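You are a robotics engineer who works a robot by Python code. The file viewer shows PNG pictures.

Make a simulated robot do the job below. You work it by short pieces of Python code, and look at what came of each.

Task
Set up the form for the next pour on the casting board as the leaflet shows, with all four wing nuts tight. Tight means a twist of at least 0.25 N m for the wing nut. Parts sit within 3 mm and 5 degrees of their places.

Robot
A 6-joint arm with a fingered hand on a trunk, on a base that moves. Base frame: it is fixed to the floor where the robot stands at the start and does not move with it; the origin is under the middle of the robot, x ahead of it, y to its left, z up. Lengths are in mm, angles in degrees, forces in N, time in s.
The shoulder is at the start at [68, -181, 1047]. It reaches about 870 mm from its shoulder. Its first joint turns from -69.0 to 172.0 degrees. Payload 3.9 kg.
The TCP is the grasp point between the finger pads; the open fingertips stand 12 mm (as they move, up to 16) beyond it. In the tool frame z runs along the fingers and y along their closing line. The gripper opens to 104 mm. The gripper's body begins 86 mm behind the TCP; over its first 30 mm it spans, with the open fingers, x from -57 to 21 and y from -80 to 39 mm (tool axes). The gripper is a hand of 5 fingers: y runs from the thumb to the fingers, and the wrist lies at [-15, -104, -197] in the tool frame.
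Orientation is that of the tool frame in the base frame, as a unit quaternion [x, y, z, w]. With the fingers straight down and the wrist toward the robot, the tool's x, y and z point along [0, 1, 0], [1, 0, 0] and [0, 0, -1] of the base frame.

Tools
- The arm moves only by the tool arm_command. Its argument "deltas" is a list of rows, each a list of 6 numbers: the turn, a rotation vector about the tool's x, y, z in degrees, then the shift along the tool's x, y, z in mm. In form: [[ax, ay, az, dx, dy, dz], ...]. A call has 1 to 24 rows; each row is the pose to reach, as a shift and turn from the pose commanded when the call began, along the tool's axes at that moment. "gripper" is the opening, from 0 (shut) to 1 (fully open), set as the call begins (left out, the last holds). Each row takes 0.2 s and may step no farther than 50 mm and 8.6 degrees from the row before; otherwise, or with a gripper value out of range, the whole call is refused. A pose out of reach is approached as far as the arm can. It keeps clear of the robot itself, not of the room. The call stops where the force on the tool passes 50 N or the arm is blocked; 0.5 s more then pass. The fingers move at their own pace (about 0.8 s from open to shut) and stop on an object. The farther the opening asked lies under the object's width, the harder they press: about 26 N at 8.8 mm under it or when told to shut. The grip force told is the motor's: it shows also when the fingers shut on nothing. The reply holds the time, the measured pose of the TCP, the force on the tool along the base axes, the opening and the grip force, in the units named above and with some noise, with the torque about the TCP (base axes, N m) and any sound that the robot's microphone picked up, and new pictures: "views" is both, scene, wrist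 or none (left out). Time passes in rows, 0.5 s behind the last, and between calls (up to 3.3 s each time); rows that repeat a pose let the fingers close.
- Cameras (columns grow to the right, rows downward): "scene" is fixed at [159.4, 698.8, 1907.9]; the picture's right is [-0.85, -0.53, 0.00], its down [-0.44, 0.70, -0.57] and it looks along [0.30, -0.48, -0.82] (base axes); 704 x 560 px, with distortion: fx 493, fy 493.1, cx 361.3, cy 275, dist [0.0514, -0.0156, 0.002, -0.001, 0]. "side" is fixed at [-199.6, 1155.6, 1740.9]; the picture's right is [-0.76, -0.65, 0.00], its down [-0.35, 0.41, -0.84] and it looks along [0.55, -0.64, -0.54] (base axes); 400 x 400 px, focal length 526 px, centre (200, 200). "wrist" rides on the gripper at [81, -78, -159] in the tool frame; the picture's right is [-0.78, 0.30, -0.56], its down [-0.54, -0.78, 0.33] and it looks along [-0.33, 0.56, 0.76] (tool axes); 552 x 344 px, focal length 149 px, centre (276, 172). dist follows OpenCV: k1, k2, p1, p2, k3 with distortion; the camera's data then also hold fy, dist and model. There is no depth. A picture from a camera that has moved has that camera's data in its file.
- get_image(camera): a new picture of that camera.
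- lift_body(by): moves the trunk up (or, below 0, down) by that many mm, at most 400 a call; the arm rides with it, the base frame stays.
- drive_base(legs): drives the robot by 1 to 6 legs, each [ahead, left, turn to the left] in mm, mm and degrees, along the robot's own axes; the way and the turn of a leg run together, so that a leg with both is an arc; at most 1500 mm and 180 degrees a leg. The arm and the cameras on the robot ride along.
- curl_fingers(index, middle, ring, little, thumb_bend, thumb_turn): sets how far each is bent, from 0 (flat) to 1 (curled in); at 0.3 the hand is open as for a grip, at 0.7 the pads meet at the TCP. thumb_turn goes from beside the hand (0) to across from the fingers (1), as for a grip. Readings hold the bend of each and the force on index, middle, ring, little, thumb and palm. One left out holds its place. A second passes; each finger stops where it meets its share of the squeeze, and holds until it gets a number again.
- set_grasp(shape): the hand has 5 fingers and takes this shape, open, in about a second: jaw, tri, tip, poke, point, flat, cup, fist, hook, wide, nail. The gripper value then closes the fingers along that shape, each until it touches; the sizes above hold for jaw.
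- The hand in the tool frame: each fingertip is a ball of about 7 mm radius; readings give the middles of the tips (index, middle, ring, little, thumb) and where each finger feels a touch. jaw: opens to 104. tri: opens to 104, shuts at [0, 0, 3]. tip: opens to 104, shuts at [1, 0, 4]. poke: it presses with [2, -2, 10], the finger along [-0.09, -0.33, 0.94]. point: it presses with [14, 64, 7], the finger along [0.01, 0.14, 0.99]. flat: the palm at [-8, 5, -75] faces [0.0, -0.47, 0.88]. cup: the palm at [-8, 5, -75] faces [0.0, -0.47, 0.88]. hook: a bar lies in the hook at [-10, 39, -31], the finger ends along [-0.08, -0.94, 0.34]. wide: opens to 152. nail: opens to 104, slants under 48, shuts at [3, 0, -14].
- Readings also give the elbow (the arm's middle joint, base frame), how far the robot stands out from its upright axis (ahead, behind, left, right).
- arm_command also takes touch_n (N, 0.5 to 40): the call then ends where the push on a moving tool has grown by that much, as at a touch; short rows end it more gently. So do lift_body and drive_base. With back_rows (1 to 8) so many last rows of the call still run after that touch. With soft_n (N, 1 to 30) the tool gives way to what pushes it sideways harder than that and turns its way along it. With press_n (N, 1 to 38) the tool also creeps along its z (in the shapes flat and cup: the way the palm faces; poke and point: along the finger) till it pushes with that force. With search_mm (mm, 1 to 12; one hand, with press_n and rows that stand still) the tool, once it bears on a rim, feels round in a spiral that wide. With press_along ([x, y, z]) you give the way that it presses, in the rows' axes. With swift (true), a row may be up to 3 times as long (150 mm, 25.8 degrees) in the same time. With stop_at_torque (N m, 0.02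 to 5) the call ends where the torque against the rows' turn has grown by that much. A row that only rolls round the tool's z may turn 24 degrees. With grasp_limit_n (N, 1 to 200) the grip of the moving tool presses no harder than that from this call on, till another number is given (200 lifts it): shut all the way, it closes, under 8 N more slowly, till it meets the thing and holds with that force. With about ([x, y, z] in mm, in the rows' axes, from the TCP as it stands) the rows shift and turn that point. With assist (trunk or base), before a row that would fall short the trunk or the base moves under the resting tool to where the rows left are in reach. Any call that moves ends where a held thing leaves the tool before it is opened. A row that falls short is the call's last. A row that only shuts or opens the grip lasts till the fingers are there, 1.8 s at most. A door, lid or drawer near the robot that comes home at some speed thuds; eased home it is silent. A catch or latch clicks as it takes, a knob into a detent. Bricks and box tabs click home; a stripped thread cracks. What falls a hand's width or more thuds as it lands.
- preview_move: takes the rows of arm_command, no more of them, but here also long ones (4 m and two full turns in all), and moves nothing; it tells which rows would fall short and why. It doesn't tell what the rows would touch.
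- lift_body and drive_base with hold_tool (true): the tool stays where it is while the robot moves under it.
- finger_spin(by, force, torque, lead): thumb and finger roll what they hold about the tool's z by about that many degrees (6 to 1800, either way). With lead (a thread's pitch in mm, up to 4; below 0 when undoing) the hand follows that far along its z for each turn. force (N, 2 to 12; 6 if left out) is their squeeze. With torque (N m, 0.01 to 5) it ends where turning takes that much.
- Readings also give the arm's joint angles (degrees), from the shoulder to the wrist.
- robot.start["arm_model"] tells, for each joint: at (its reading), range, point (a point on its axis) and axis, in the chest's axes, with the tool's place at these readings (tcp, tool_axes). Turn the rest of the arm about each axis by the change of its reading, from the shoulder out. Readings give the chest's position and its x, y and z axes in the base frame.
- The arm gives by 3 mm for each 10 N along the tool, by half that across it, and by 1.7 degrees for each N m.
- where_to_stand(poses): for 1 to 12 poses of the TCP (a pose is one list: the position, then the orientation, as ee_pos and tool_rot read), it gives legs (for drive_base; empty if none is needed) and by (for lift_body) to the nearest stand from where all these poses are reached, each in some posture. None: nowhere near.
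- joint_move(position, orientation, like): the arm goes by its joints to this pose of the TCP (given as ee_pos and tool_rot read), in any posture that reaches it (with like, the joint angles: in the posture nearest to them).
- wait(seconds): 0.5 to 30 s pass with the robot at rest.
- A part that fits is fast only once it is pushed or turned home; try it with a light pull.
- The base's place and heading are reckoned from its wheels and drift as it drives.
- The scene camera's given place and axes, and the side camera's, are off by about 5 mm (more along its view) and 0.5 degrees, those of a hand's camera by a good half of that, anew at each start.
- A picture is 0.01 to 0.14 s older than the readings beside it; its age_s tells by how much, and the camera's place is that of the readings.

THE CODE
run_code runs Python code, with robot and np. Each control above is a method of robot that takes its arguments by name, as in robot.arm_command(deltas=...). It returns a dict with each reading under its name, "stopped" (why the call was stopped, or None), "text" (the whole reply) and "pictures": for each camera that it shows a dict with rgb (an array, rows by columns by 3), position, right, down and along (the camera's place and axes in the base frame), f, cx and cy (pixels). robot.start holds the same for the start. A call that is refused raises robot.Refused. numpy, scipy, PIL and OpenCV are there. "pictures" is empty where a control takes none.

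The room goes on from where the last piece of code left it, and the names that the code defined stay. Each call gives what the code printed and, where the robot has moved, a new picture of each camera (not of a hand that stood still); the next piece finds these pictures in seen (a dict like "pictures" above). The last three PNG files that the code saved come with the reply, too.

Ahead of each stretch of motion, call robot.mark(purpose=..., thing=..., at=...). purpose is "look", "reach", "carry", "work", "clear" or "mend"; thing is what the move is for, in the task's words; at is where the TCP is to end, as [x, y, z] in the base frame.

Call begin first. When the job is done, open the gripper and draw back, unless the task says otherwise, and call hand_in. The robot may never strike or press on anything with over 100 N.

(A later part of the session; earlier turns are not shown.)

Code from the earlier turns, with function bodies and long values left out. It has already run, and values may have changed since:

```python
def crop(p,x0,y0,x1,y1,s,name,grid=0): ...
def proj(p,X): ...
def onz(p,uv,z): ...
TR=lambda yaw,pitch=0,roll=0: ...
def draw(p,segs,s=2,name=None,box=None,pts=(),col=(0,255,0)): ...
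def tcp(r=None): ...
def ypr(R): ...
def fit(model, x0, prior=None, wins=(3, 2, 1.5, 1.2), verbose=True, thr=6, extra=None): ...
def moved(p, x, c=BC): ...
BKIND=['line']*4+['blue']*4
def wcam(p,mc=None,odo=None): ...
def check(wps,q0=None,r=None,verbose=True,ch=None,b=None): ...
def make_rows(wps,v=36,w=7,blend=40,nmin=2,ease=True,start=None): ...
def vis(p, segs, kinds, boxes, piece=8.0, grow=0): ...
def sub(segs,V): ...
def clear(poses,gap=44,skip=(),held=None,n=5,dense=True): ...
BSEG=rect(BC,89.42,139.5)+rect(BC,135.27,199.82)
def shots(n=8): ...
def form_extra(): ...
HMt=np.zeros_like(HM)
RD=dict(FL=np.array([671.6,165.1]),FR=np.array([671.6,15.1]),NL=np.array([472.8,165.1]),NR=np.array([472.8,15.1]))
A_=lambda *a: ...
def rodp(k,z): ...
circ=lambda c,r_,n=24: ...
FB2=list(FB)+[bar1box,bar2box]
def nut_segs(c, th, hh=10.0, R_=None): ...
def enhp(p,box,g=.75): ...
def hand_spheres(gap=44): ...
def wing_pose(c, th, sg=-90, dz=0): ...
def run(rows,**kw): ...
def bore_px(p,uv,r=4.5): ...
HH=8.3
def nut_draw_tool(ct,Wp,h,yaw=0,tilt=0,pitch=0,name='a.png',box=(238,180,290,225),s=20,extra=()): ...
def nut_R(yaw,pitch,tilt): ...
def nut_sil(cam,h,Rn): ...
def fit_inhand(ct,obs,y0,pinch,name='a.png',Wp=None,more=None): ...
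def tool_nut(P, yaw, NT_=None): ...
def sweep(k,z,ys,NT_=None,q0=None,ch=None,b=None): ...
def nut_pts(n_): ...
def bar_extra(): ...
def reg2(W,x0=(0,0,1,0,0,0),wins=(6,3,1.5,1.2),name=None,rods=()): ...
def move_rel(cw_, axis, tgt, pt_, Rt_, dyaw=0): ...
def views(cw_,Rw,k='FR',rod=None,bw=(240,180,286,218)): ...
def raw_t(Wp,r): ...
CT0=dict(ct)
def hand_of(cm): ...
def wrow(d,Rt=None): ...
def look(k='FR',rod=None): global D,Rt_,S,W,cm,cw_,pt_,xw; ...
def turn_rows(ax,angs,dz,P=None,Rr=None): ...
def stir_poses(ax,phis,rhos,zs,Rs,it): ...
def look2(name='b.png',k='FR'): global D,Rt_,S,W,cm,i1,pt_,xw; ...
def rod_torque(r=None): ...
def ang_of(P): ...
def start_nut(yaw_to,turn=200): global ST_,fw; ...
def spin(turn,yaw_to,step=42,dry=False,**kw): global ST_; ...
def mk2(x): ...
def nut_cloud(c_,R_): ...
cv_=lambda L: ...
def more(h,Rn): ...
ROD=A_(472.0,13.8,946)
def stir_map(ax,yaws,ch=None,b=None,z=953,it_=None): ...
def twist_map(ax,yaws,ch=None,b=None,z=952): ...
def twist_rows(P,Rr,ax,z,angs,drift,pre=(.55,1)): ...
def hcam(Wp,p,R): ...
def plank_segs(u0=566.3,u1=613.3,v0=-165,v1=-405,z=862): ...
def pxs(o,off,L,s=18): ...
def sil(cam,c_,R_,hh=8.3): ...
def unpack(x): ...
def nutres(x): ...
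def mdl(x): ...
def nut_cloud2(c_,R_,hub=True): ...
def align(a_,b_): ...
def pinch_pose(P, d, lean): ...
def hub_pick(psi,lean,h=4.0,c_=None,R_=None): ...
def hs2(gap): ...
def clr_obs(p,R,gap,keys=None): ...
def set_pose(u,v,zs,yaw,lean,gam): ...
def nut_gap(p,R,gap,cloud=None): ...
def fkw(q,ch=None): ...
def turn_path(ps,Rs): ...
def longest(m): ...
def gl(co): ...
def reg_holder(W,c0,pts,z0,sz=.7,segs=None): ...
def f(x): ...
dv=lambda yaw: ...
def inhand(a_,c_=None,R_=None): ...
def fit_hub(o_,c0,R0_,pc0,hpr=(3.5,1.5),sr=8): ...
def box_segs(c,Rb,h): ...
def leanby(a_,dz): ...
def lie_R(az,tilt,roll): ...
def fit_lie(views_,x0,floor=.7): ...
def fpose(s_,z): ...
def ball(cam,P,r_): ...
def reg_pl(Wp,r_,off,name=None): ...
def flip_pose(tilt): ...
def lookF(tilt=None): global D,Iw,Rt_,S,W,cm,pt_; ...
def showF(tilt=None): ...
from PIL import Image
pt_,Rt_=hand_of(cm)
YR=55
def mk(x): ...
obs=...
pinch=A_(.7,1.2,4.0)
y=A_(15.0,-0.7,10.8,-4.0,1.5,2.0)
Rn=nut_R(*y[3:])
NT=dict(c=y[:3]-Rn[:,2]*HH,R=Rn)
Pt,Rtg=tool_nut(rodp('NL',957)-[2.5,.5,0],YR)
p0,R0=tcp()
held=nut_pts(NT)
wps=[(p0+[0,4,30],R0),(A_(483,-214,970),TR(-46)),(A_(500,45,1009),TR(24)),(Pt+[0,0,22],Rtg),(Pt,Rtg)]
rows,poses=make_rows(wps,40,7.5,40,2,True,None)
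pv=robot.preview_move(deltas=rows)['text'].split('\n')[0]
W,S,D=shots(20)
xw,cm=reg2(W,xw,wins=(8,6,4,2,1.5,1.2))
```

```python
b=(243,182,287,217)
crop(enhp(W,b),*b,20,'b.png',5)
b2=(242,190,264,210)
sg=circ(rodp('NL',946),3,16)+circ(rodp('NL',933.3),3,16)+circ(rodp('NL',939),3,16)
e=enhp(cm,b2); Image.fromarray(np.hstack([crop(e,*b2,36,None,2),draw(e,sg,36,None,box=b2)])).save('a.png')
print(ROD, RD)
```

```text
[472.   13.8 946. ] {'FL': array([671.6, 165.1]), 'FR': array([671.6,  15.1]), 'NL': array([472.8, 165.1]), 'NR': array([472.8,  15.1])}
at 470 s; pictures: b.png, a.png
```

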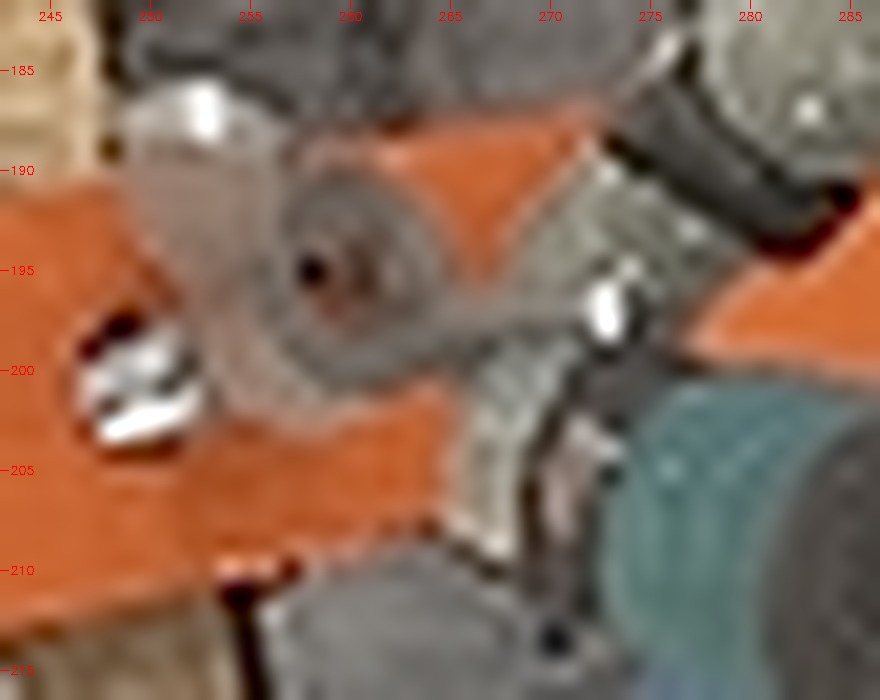

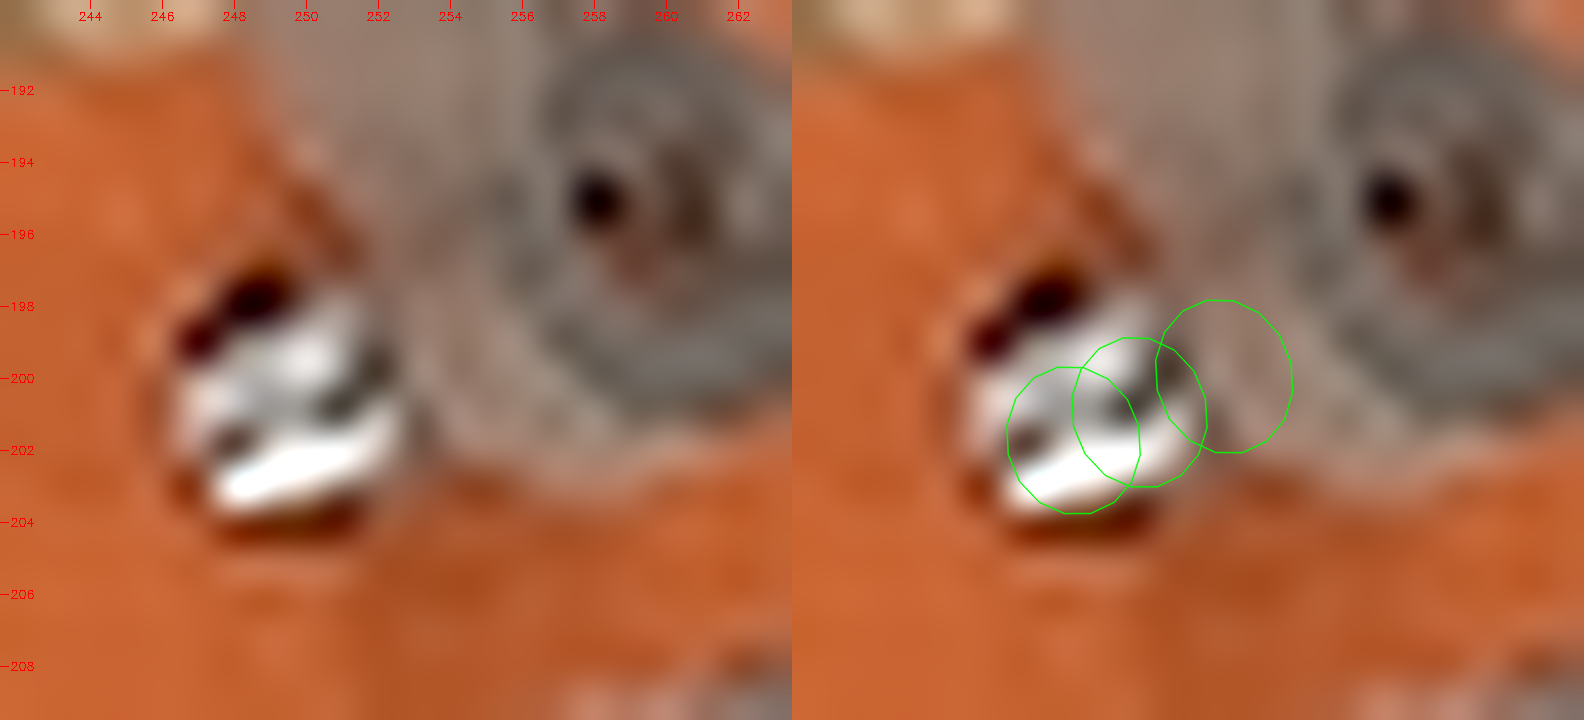

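```python
obs=dict(top=cv_([(255,275),(268,330),(300,368),(345,390),(395,385),(450,262),(434,213),(397,178),(345,166),(298,183)]),
 bore=cv_([(298,268),(310,232),(345,218),(385,238),(402,280),(387,318),(352,330),(312,307)]),
 A=cv_([(120,125),(150,92),(205,78),(255,96),(285,130),(124,190),(152,252),(178,292)]),
 hub=cv_([(200,345),(222,395),(260,424),(310,435),(360,416)]),
 B=cv_([(480,298),(540,289),(610,283)]))
y=fit_inhand(CT0,obs,y,A_(.7,1.2,4.2),name='b.png')
print('rod foot',onz(cm,(248.95,201.3),933.3))
Rn=nut_R(*y[3:]); NT=dict(c=y[:3]-Rn[:,2]*HH,R=Rn); cw_=pt_+Rt_@NT['c']; print(cw_,Rt_@Rn[:,2])
ROD=onz(cm,(248.95,201.3),933.3); ROD[2]=946
views(cw_,Rt_@NT['R'],'NL',rod=ROD)
```

```text
hub top [15.3 -0.9 11. ] yaw,pitch,tilt [-5.4 -0.8  7. ] sd [0.5 0.5 1.2 1.3 1.8 1.3] res [ 1.4  0.8  0.7  0.8  1.2  0.2  0.8  0.8  0.2  1.4  0.   0.3  0.4  0.2  0.3  1.1  1.   0.3  0.3  0.5  0.7  0.6  0.2  1.   2.3  2.4  1.1  0.2  0.2  0.1  0.3
  1.5  1.6  0.7  0.1 -1.2  0.5 -0.1] pinch [-14.9   0.1  14.9]
rod foot [472.35 165.82 933.3 ]
[472.85 166.33 956.42] [0.01 0.1  1.  ]
at 470 s; pictures: b.png, a.png
```

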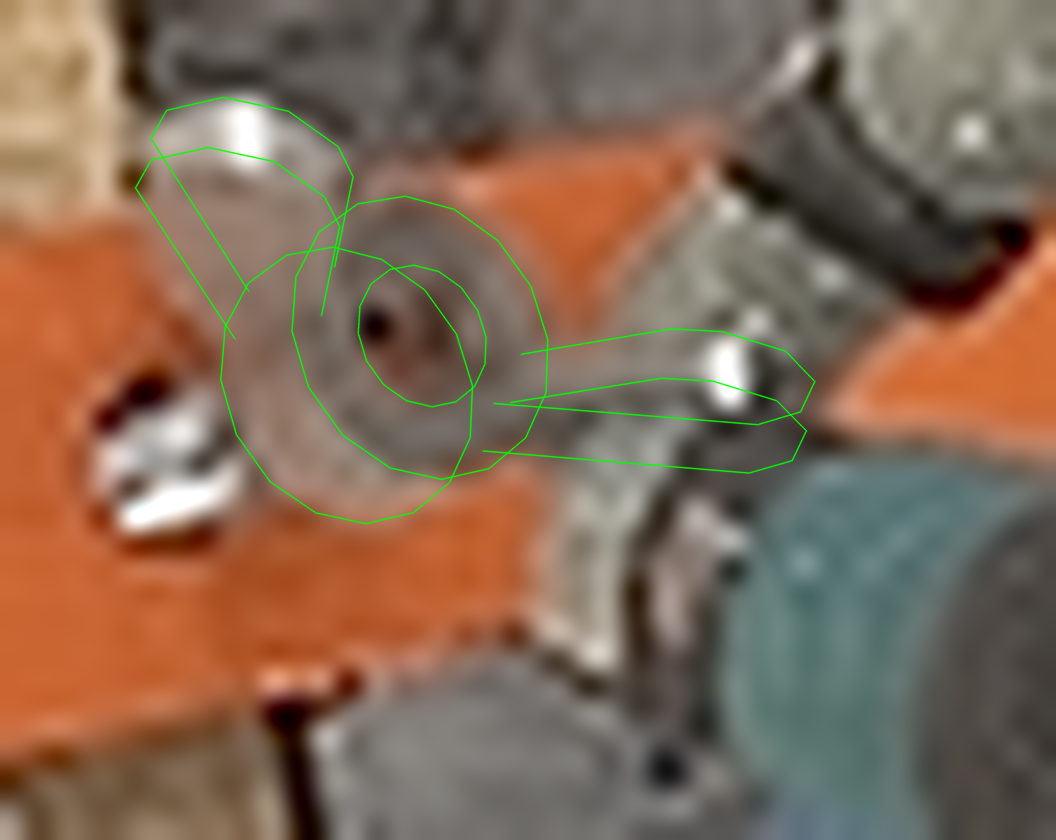

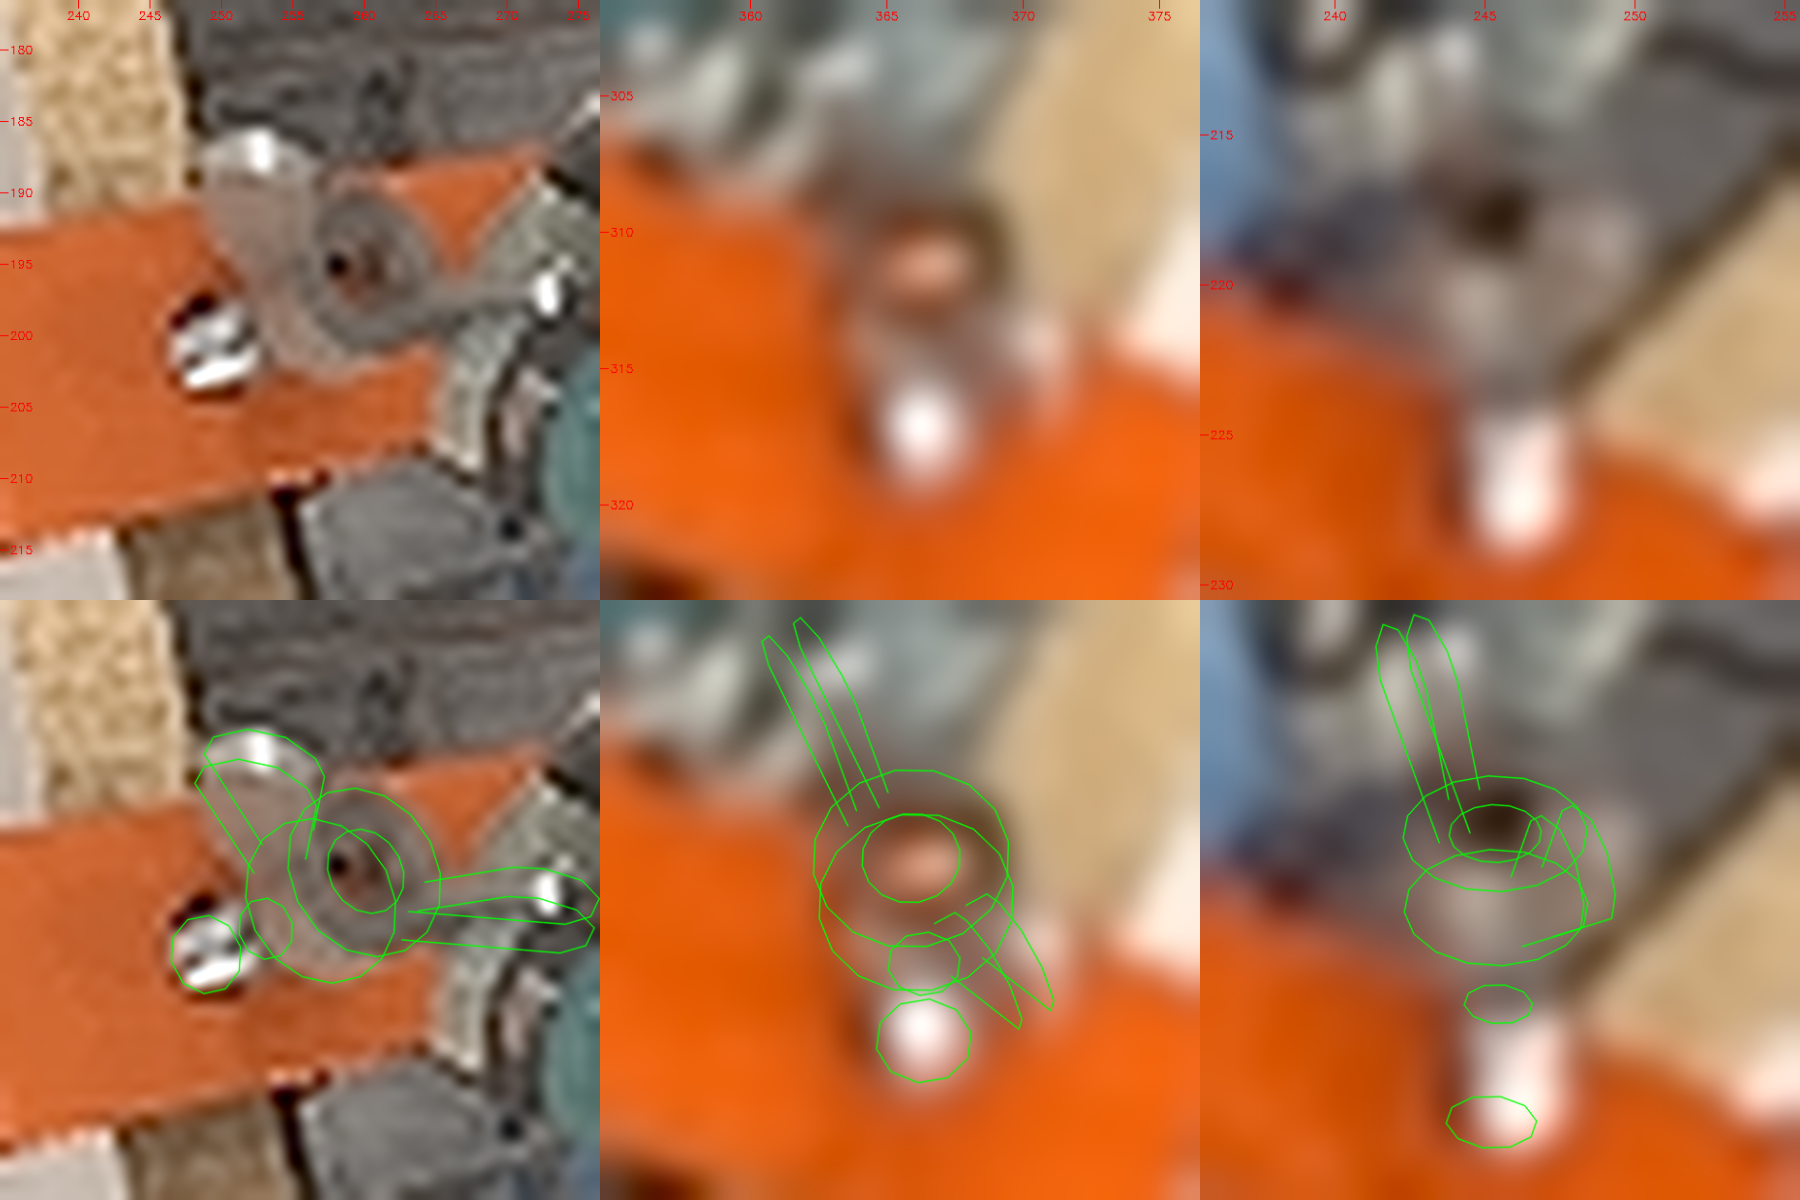

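```python
y[5]=6.0; y[4]=0; Rn=nut_R(*y[3:]); NT=dict(c=y[:3]-Rn[:,2]*HH,R=Rn); cw_=pt_+Rt_@NT['c']; print(cw_,Rt_@Rn[:,2])
ROD=A_(472.3,165.6,946)
row=move_rel(cw_,Rt_@Rn[:,2],ROD+[0,0,2.5],pt_,Rt_); print(row.round(2))
r=run([(row*u).round(3).tolist() for u in (.55,1)],extra=('fingertips',))
look('NL',ROD)
```

```text
[472.85 166.52 956.41] [0.01 0.08 1.  ]
[-3.79  2.21  0.19 -0.66 -2.67  8.39]
stop: None | t 470.7 | tcp [483.6 153.5 967.2] ypr [50.73  0.93 -5.7 ] | F [-0.6, -0.8, 0.6] M [0.0, 0.02, -0.02] | gap 0.2 grip 6.9 [7.2, 0.1, 0.0, 0.1, 7.3, 0.0] | q [26.4, 16.7, 0.0, 88.0, 30.0, -73.7, -17.3] | base [-164.1   84.8   32.7]
    fingertips : [[0.8, 7.9, 5.3], [-9.6, -3.0, -58.1], [-25.6, -5.6, -65.3], [-36.5, -6.5, -69.7], [0.2, -6.0, 4.1]]
    touch : [[0.7, 3.0, 4.1], None, None, None, [0.9, 0.0, 3.6]]
    joints allow a turn about the tool's z of : [150.0, -70.0]
reg [-1.   -0.43  1.95  0.63  0.28  0.32]
hand [483.7 152.8 969.5] nut bottom (if rigid) [471.7 162.9 950.6] axis [ 0.01 -0.01  1.  ]
at 471 s; pictures: scene, wrist, side, a.png
```

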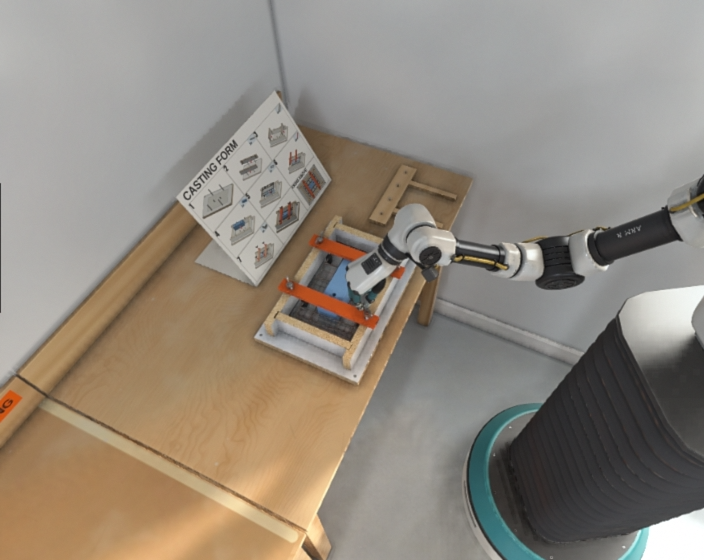

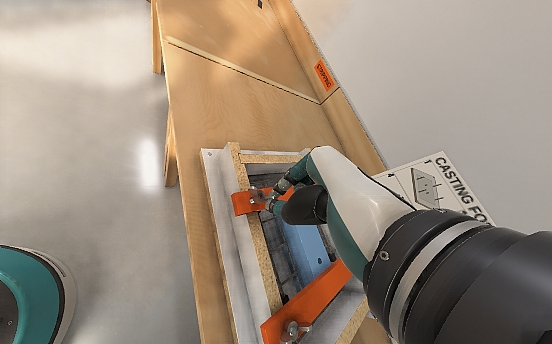

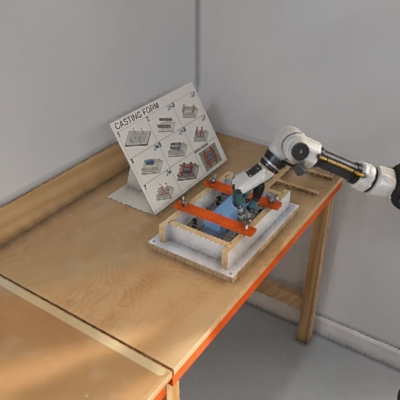

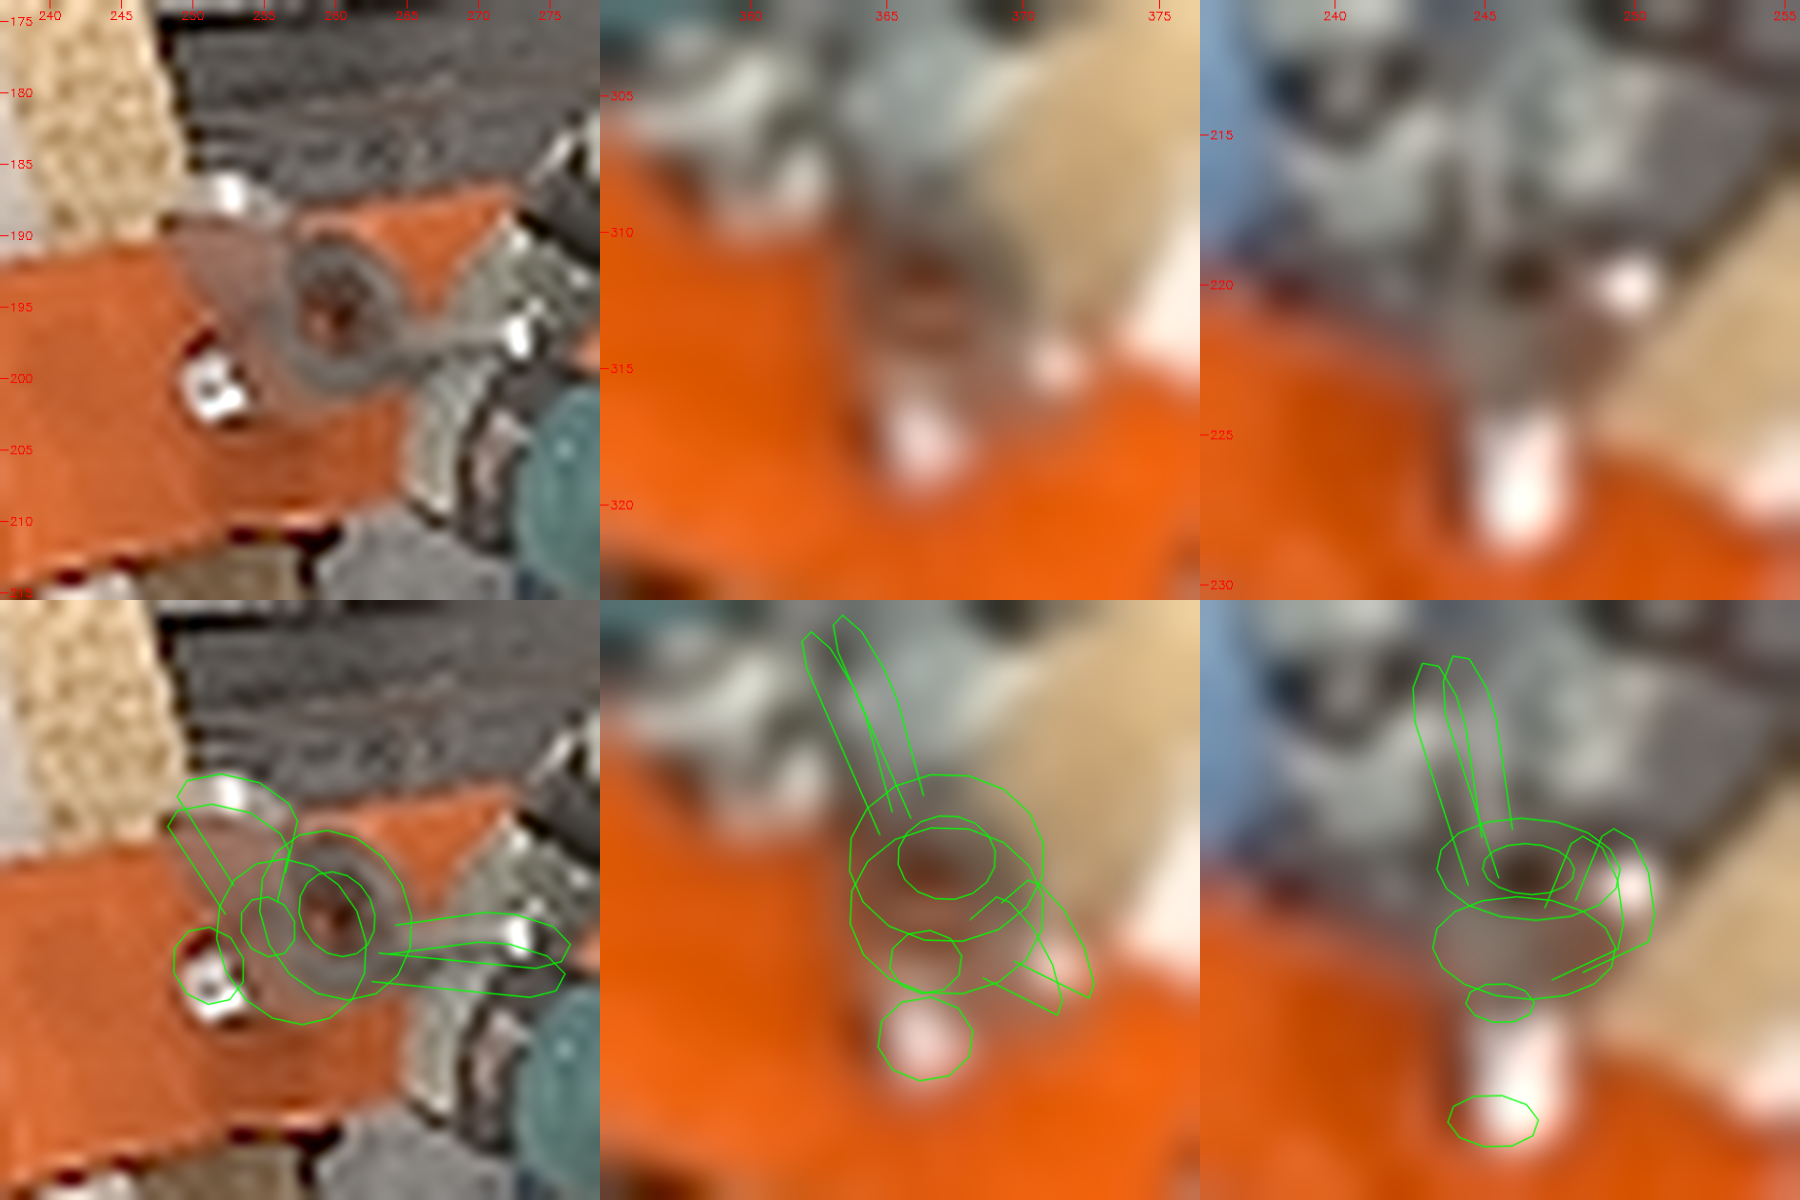

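```python
for x0 in ([0,2,1,0,0,0],[0,3,0,0,0,0],[-1,1,1,0,0,0]):
    xw,cm=reg2(W,np.array(x0,float),wins=(6,4,2,1.5,1.2),name='b.png'); pt_,Rt_=hand_of(cm); print(pt_.round(1),ypr(Rt_),(pt_+Rt_@NT['c']).round(1),proj(cm,ROD-[0,0,12.7]))
```

```text
reg [-1.   -0.43  1.95  0.63  0.28  0.32]
[483.7 152.8 969.5] [51.11  1.43 -6.17] [471.7 162.9 950.6] [[251.13 199.08]]
reg [-1.   -0.41  1.95  0.63  0.28  0.32]
[483.7 152.8 969.5] [51.11  1.43 -6.17] [471.7 162.9 950.6] [[251.13 199.09]]
reg [-1.   -0.41  1.95  0.63  0.28  0.32]
[483.7 152.8 969.5] [51.11  1.43 -6.17] [471.7 162.9 950.6] [[251.13 199.09]]
at 471 s; pictures: b.png
```

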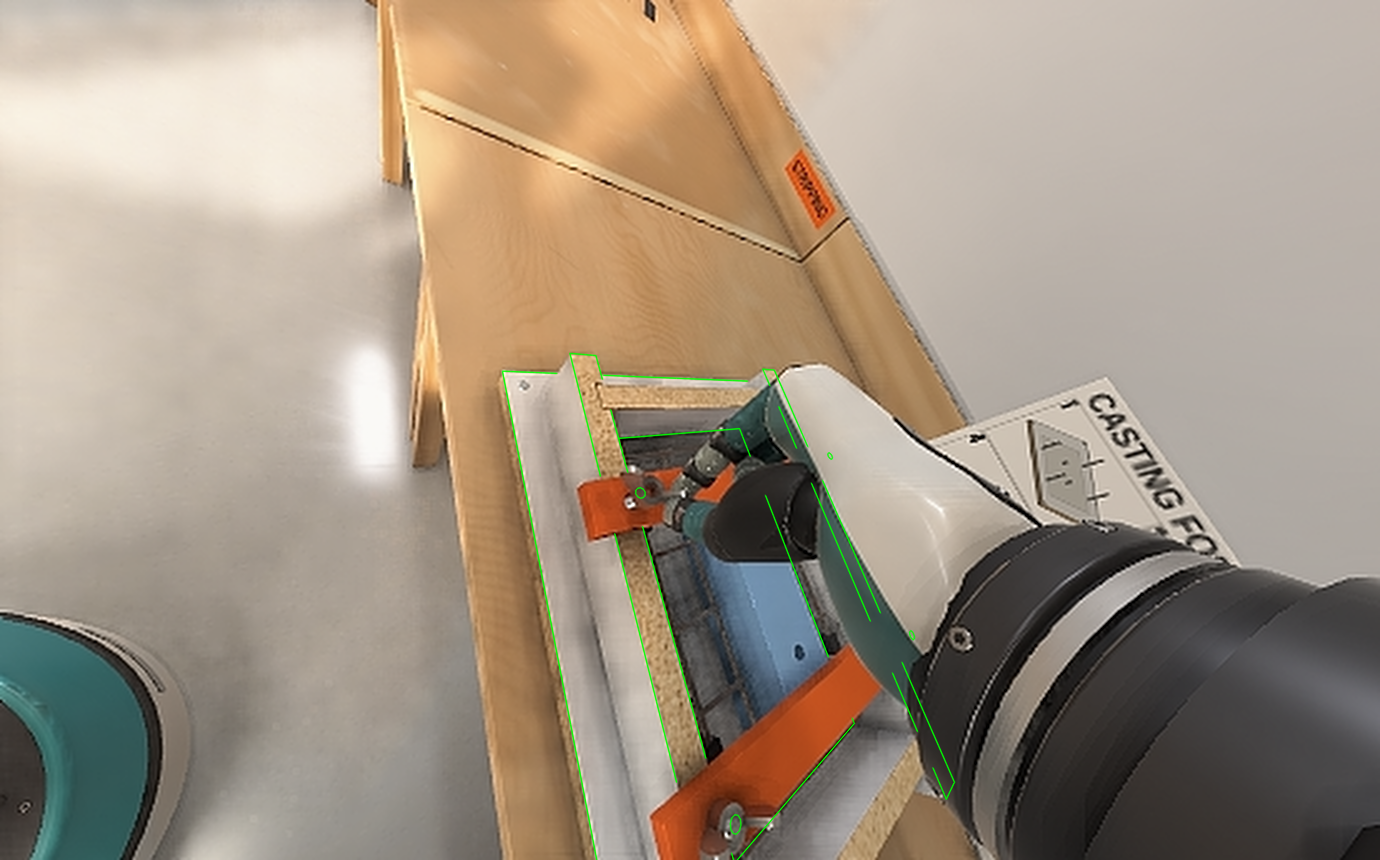

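```python
FB2_old=FB2
print(FB2[:2], len(FB2))
def reg3(W,x0,wins=(4,2,1.5,1.2),name=None,rods=(),vmin=40):
    P0=tcp()[0]; cw=wcam(W); sg,kd=form_extra(); sg=BSEG+sg; kd=BKIND+kd
    keep=[i for i,(a_,b_) in enumerate(sg) if max(a_[1],b_[1])>vmin]; sg=[sg[i] for i in keep]; kd=[kd[i] for i in keep]
    V=vis(moved(cw,x0,P0),sg,None,FB2)
    mdl=lambda x:[dict(cam=moved(cw,x,P0),segs=sub(sg,V),kind=[kd[v[0]] for v in V],mask=HMt,thr=4,pts=[(X,np.array(uv),.1) for X,uv in rods])]
    x=fit(mdl,x0,wins=wins,extra=lambda x:x/np.array((10,10,1.5,.25,.25,1.5)),verbose=True); m=mdl(x)[0]
    if name: draw(m['cam'],list(m['segs'])+sum([circ(rodp(k,946),3,10) for k in RD],[]),2.5,name)
    return x,m['cam']
xw,cm=reg3(W,A_(0,2,1,0,0,0),name='b.png'); pt_,Rt_=hand_of(cm); print(pt_.round(1),ypr(Rt_),(pt_+Rt_@NT['c']).round(1),proj(cm,ROD-[0,0,12.7]))
cw_=pt_+Rt_@NT['c']; views(cw_,Rt_@NT['R'],'NL',rod=ROD)
```

```text
[(array([472.4 ,  90.6 , 895.35]), array([[ 0.01, -1.  ,  0.  ],
       [ 1.  ,  0.01,  0.  ],
       [ 0.  ,  0.  ,  1.  ]]), [180.25, 9.275, 27.35]), (array([671.9 ,  89.5 , 895.55]), array([[-0.01,  1.  ,  0.  ],
       [-1.  , -0.01,  0.  ],
       [ 0.  ,  0.  ,  1.  ]]), [180.25, 9.275, 27.15])] 7
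x [-0.55  0.52  1.12  0.58  0.39  0.32] sd [0.24 1.11 0.45 0.25 0.09 0.11]
   edges [(1, 15, -0.06), (2, 13, 0.35), (3, 96, 0.02), (4, 10, -0.15), (5, 24, -0.06), (7, 37, 0.12), (8, 24, -0.11), (10, 30, -0.1), (11, 12, -0.06), (12, 4, -0.46)]
[484.2 153.7 968.7] [51.11  1.48 -6.07] [472.1 163.8 949.8] [[251.32 199.58]]
at 471 s; pictures: b.png, a.png
```

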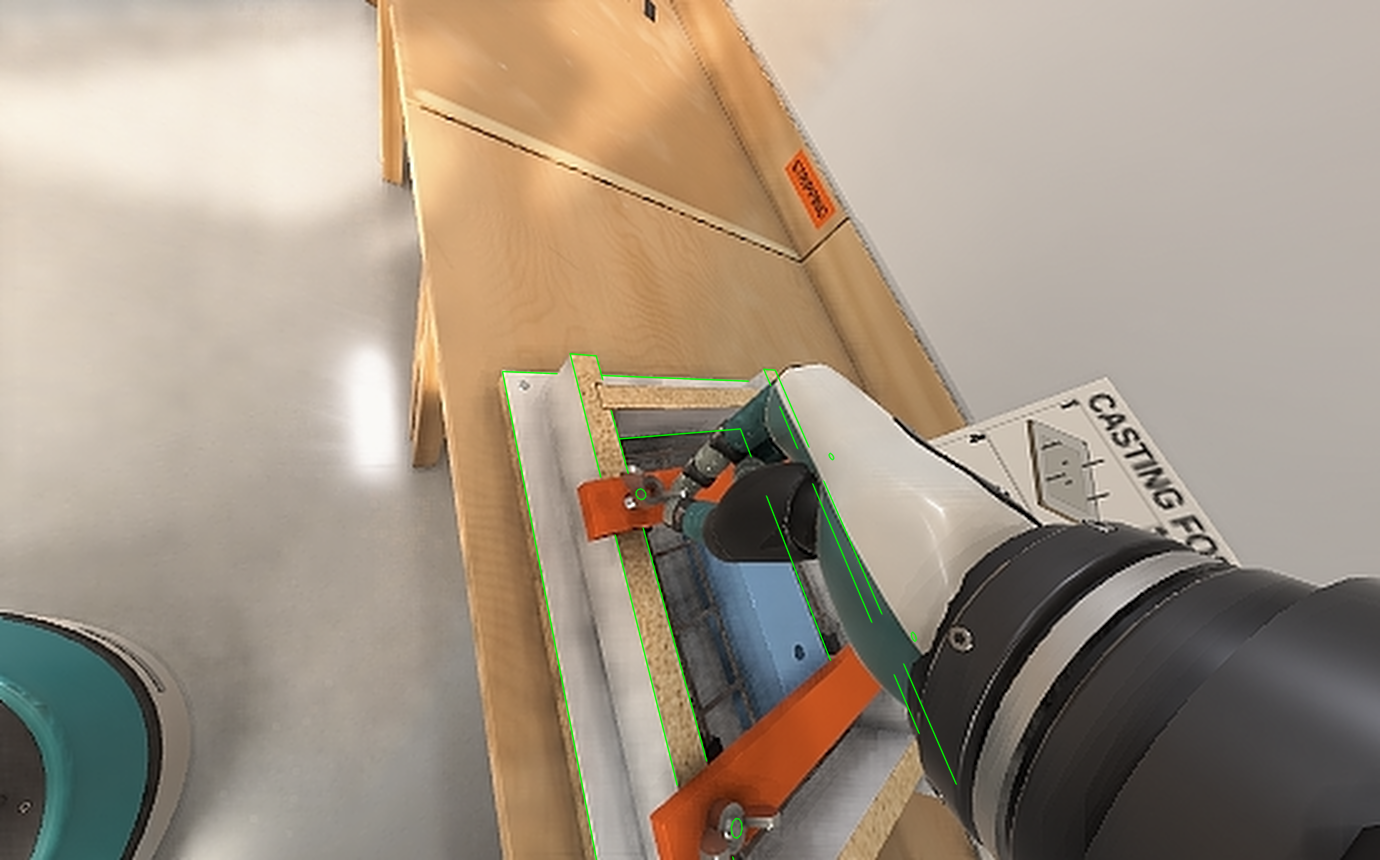

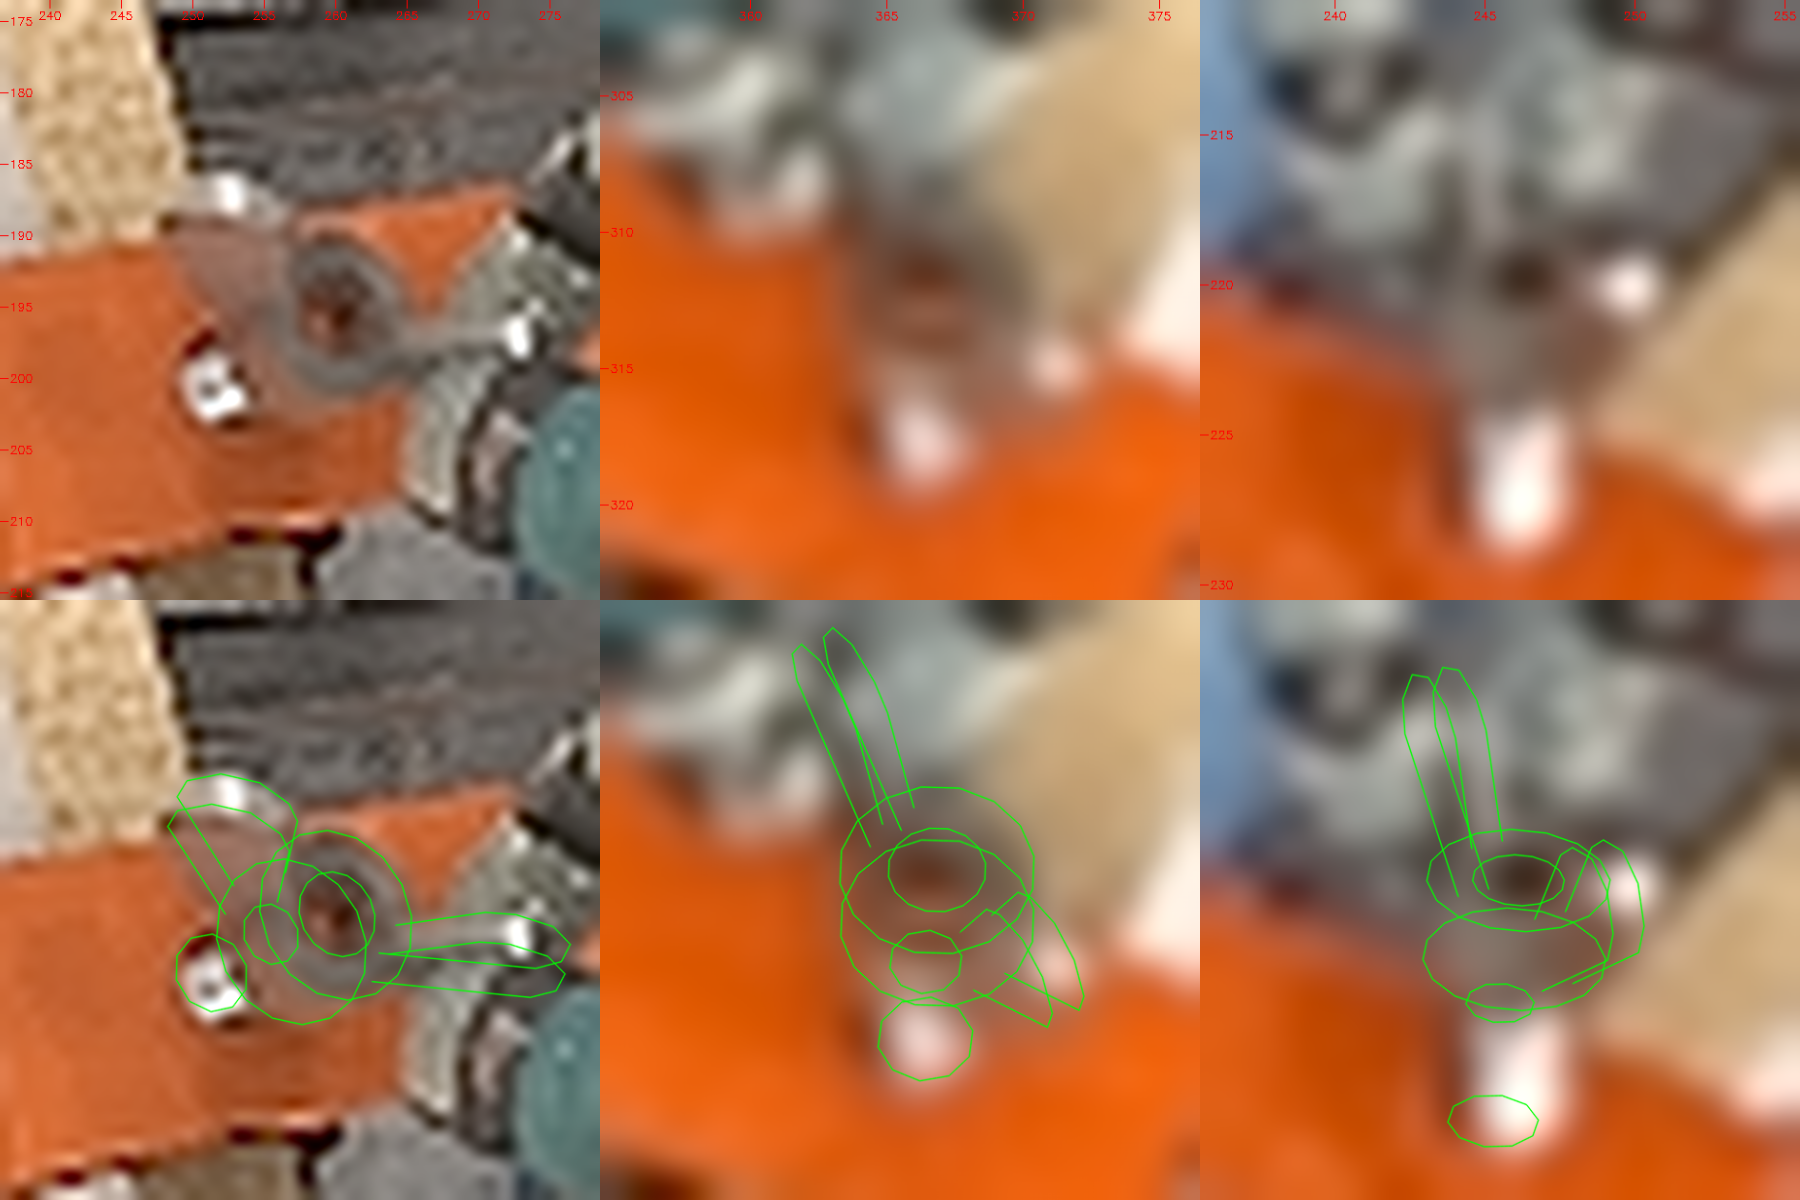

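```python
b2=(243,190,265,210); e=enhp(cm,b2)
rf=onz(cm,(251.6,200.7),933.3); print(rf,'nut bottom',cw_,'diff',(rf-cw_).round(2))
sg=circ(rf,3.8,16)+circ(rf+[0,0,6],3.8,16)+circ(rf+[0,0,12.7],3.8,16)+nut_segs(cw_,0,HH,Rt_@NT['R'])[:48]
Image.fromarray(np.hstack([crop(e,*b2,36,None,2),draw(e,sg,36,None,box=b2)])).save('a.png')
```

```text
[472.25 163.95 933.3 ] nut bottom [472.09 163.82 949.76] diff [  0.16   0.13 -16.46]
at 471 s; pictures: a.png
```

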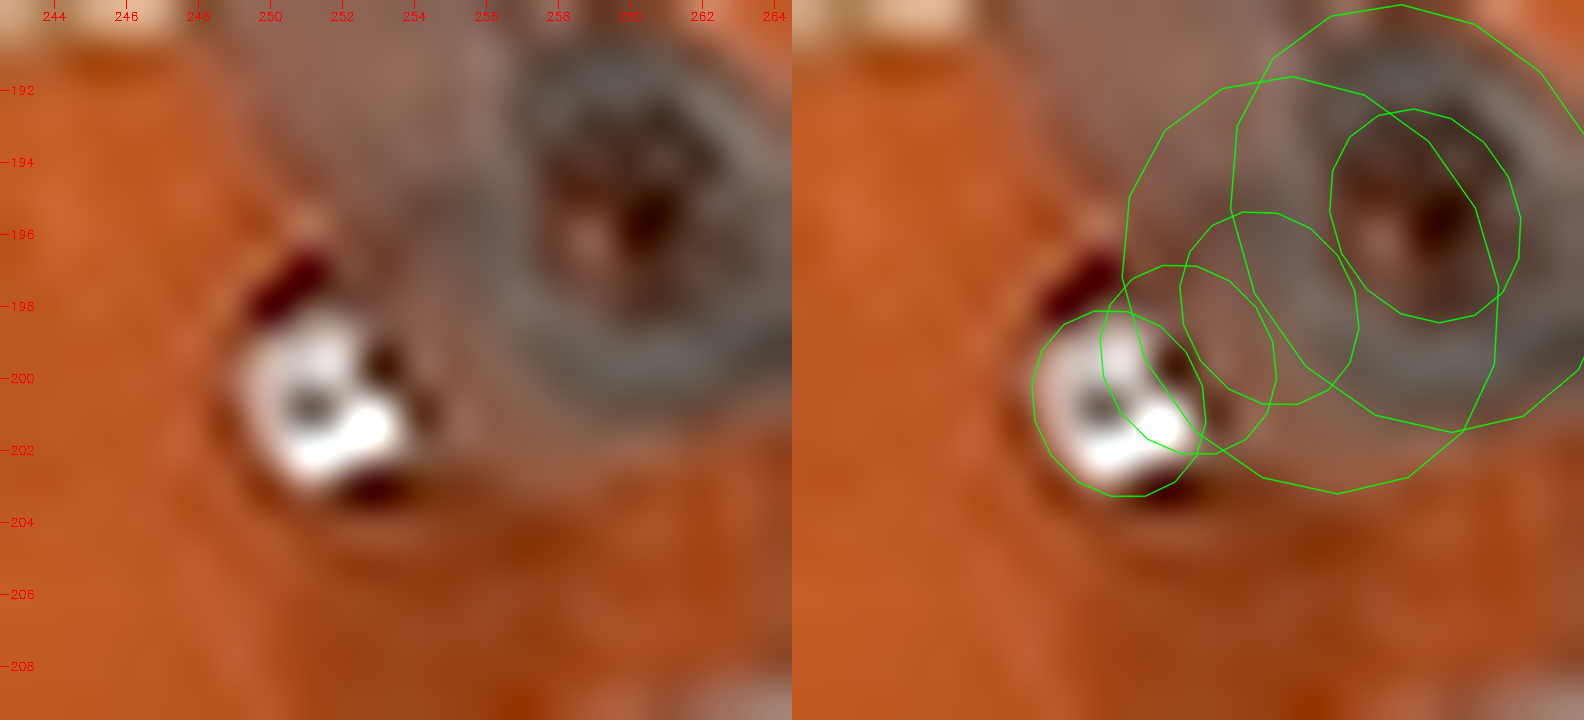

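```python
ROD=A_(472.2,164.6,946)
def look3(k='NL',rod=None,x0=None):
    global W,S,D,xw,cm,pt_,Rt_,cw_
    W,S,D=shots(20); xw,cm=reg3(W,xw if x0 is None else x0); pt_,Rt_=hand_of(cm); cw_=pt_+Rt_@NT['c']; print('hand',pt_.round(1),'nut bottom (if rigid)',cw_.round(1),'axis',(Rt_@NT['R'][:,2]).round(3))
    views(cw_,Rt_@NT['R'],k,rod=rod)
r=run([wrow([0.1,0.1,-z]) for z in (2.5,5,7,9,10.5)],touch_n=2,ok=True,extra=('fingertips',))
look3('NL',ROD)
```

```text
stop: stopped in row 5: the force on the tool changed by as much as was asked; the commanded pose now lies on the row's line, as far along as the tool got | t 472.2 | tcp [485.  154.  960.8] ypr [50.73  0.93 -5.7 ] | F [1.0, -0.4, 1.2] M [0.0, 0.01, 0.01] | gap 0.2 grip 7.1 [7.7, 0.1, 0.1, 0.1, 7.6, 0.0] | q [26.2, 16.5, 0.0, 87.0, 30.0, -72.9, -17.8] | base [-164.1   84.8   32.7]
    fingertips : [[0.8, 7.9, 5.3], [-9.6, -3.0, -58.1], [-25.6, -5.6, -65.3], [-36.5, -6.5, -69.7], [1.5, -6.3, 2.7]]
    touch : [[1.5, 3.5, 4.2], None, None, None, [0.6, -0.2, 4.7]]
    joints allow a turn about the tool's z of : [150.0, -70.0]
    stopped in row 5 : the force on the tool changed by as much as was asked; the commanded pose now lies on the row's line, as far along as the tool got
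x [ 1.02  0.48 -0.37  0.76  0.45  0.46] sd [0.22 1.1  0.43 0.25 0.09 0.11]
   edges [(1, 15, -0.05), (2, 11, 0.49), (3, 97, 0.02), (4, 10, -0.23), (5, 24, -0.03), (7, 38, 0.13), (8, 25, -0.04), (10, 28, -0.16), (11, 11, -0.1), (12, 4, -0.4)]
hand [485.1 153.9 962.1] nut bottom (if rigid) [472.9 164.  943.3] axis [ 0.01 -0.01  1.  ]
at 472 s; pictures: scene, wrist, side, a.png
```

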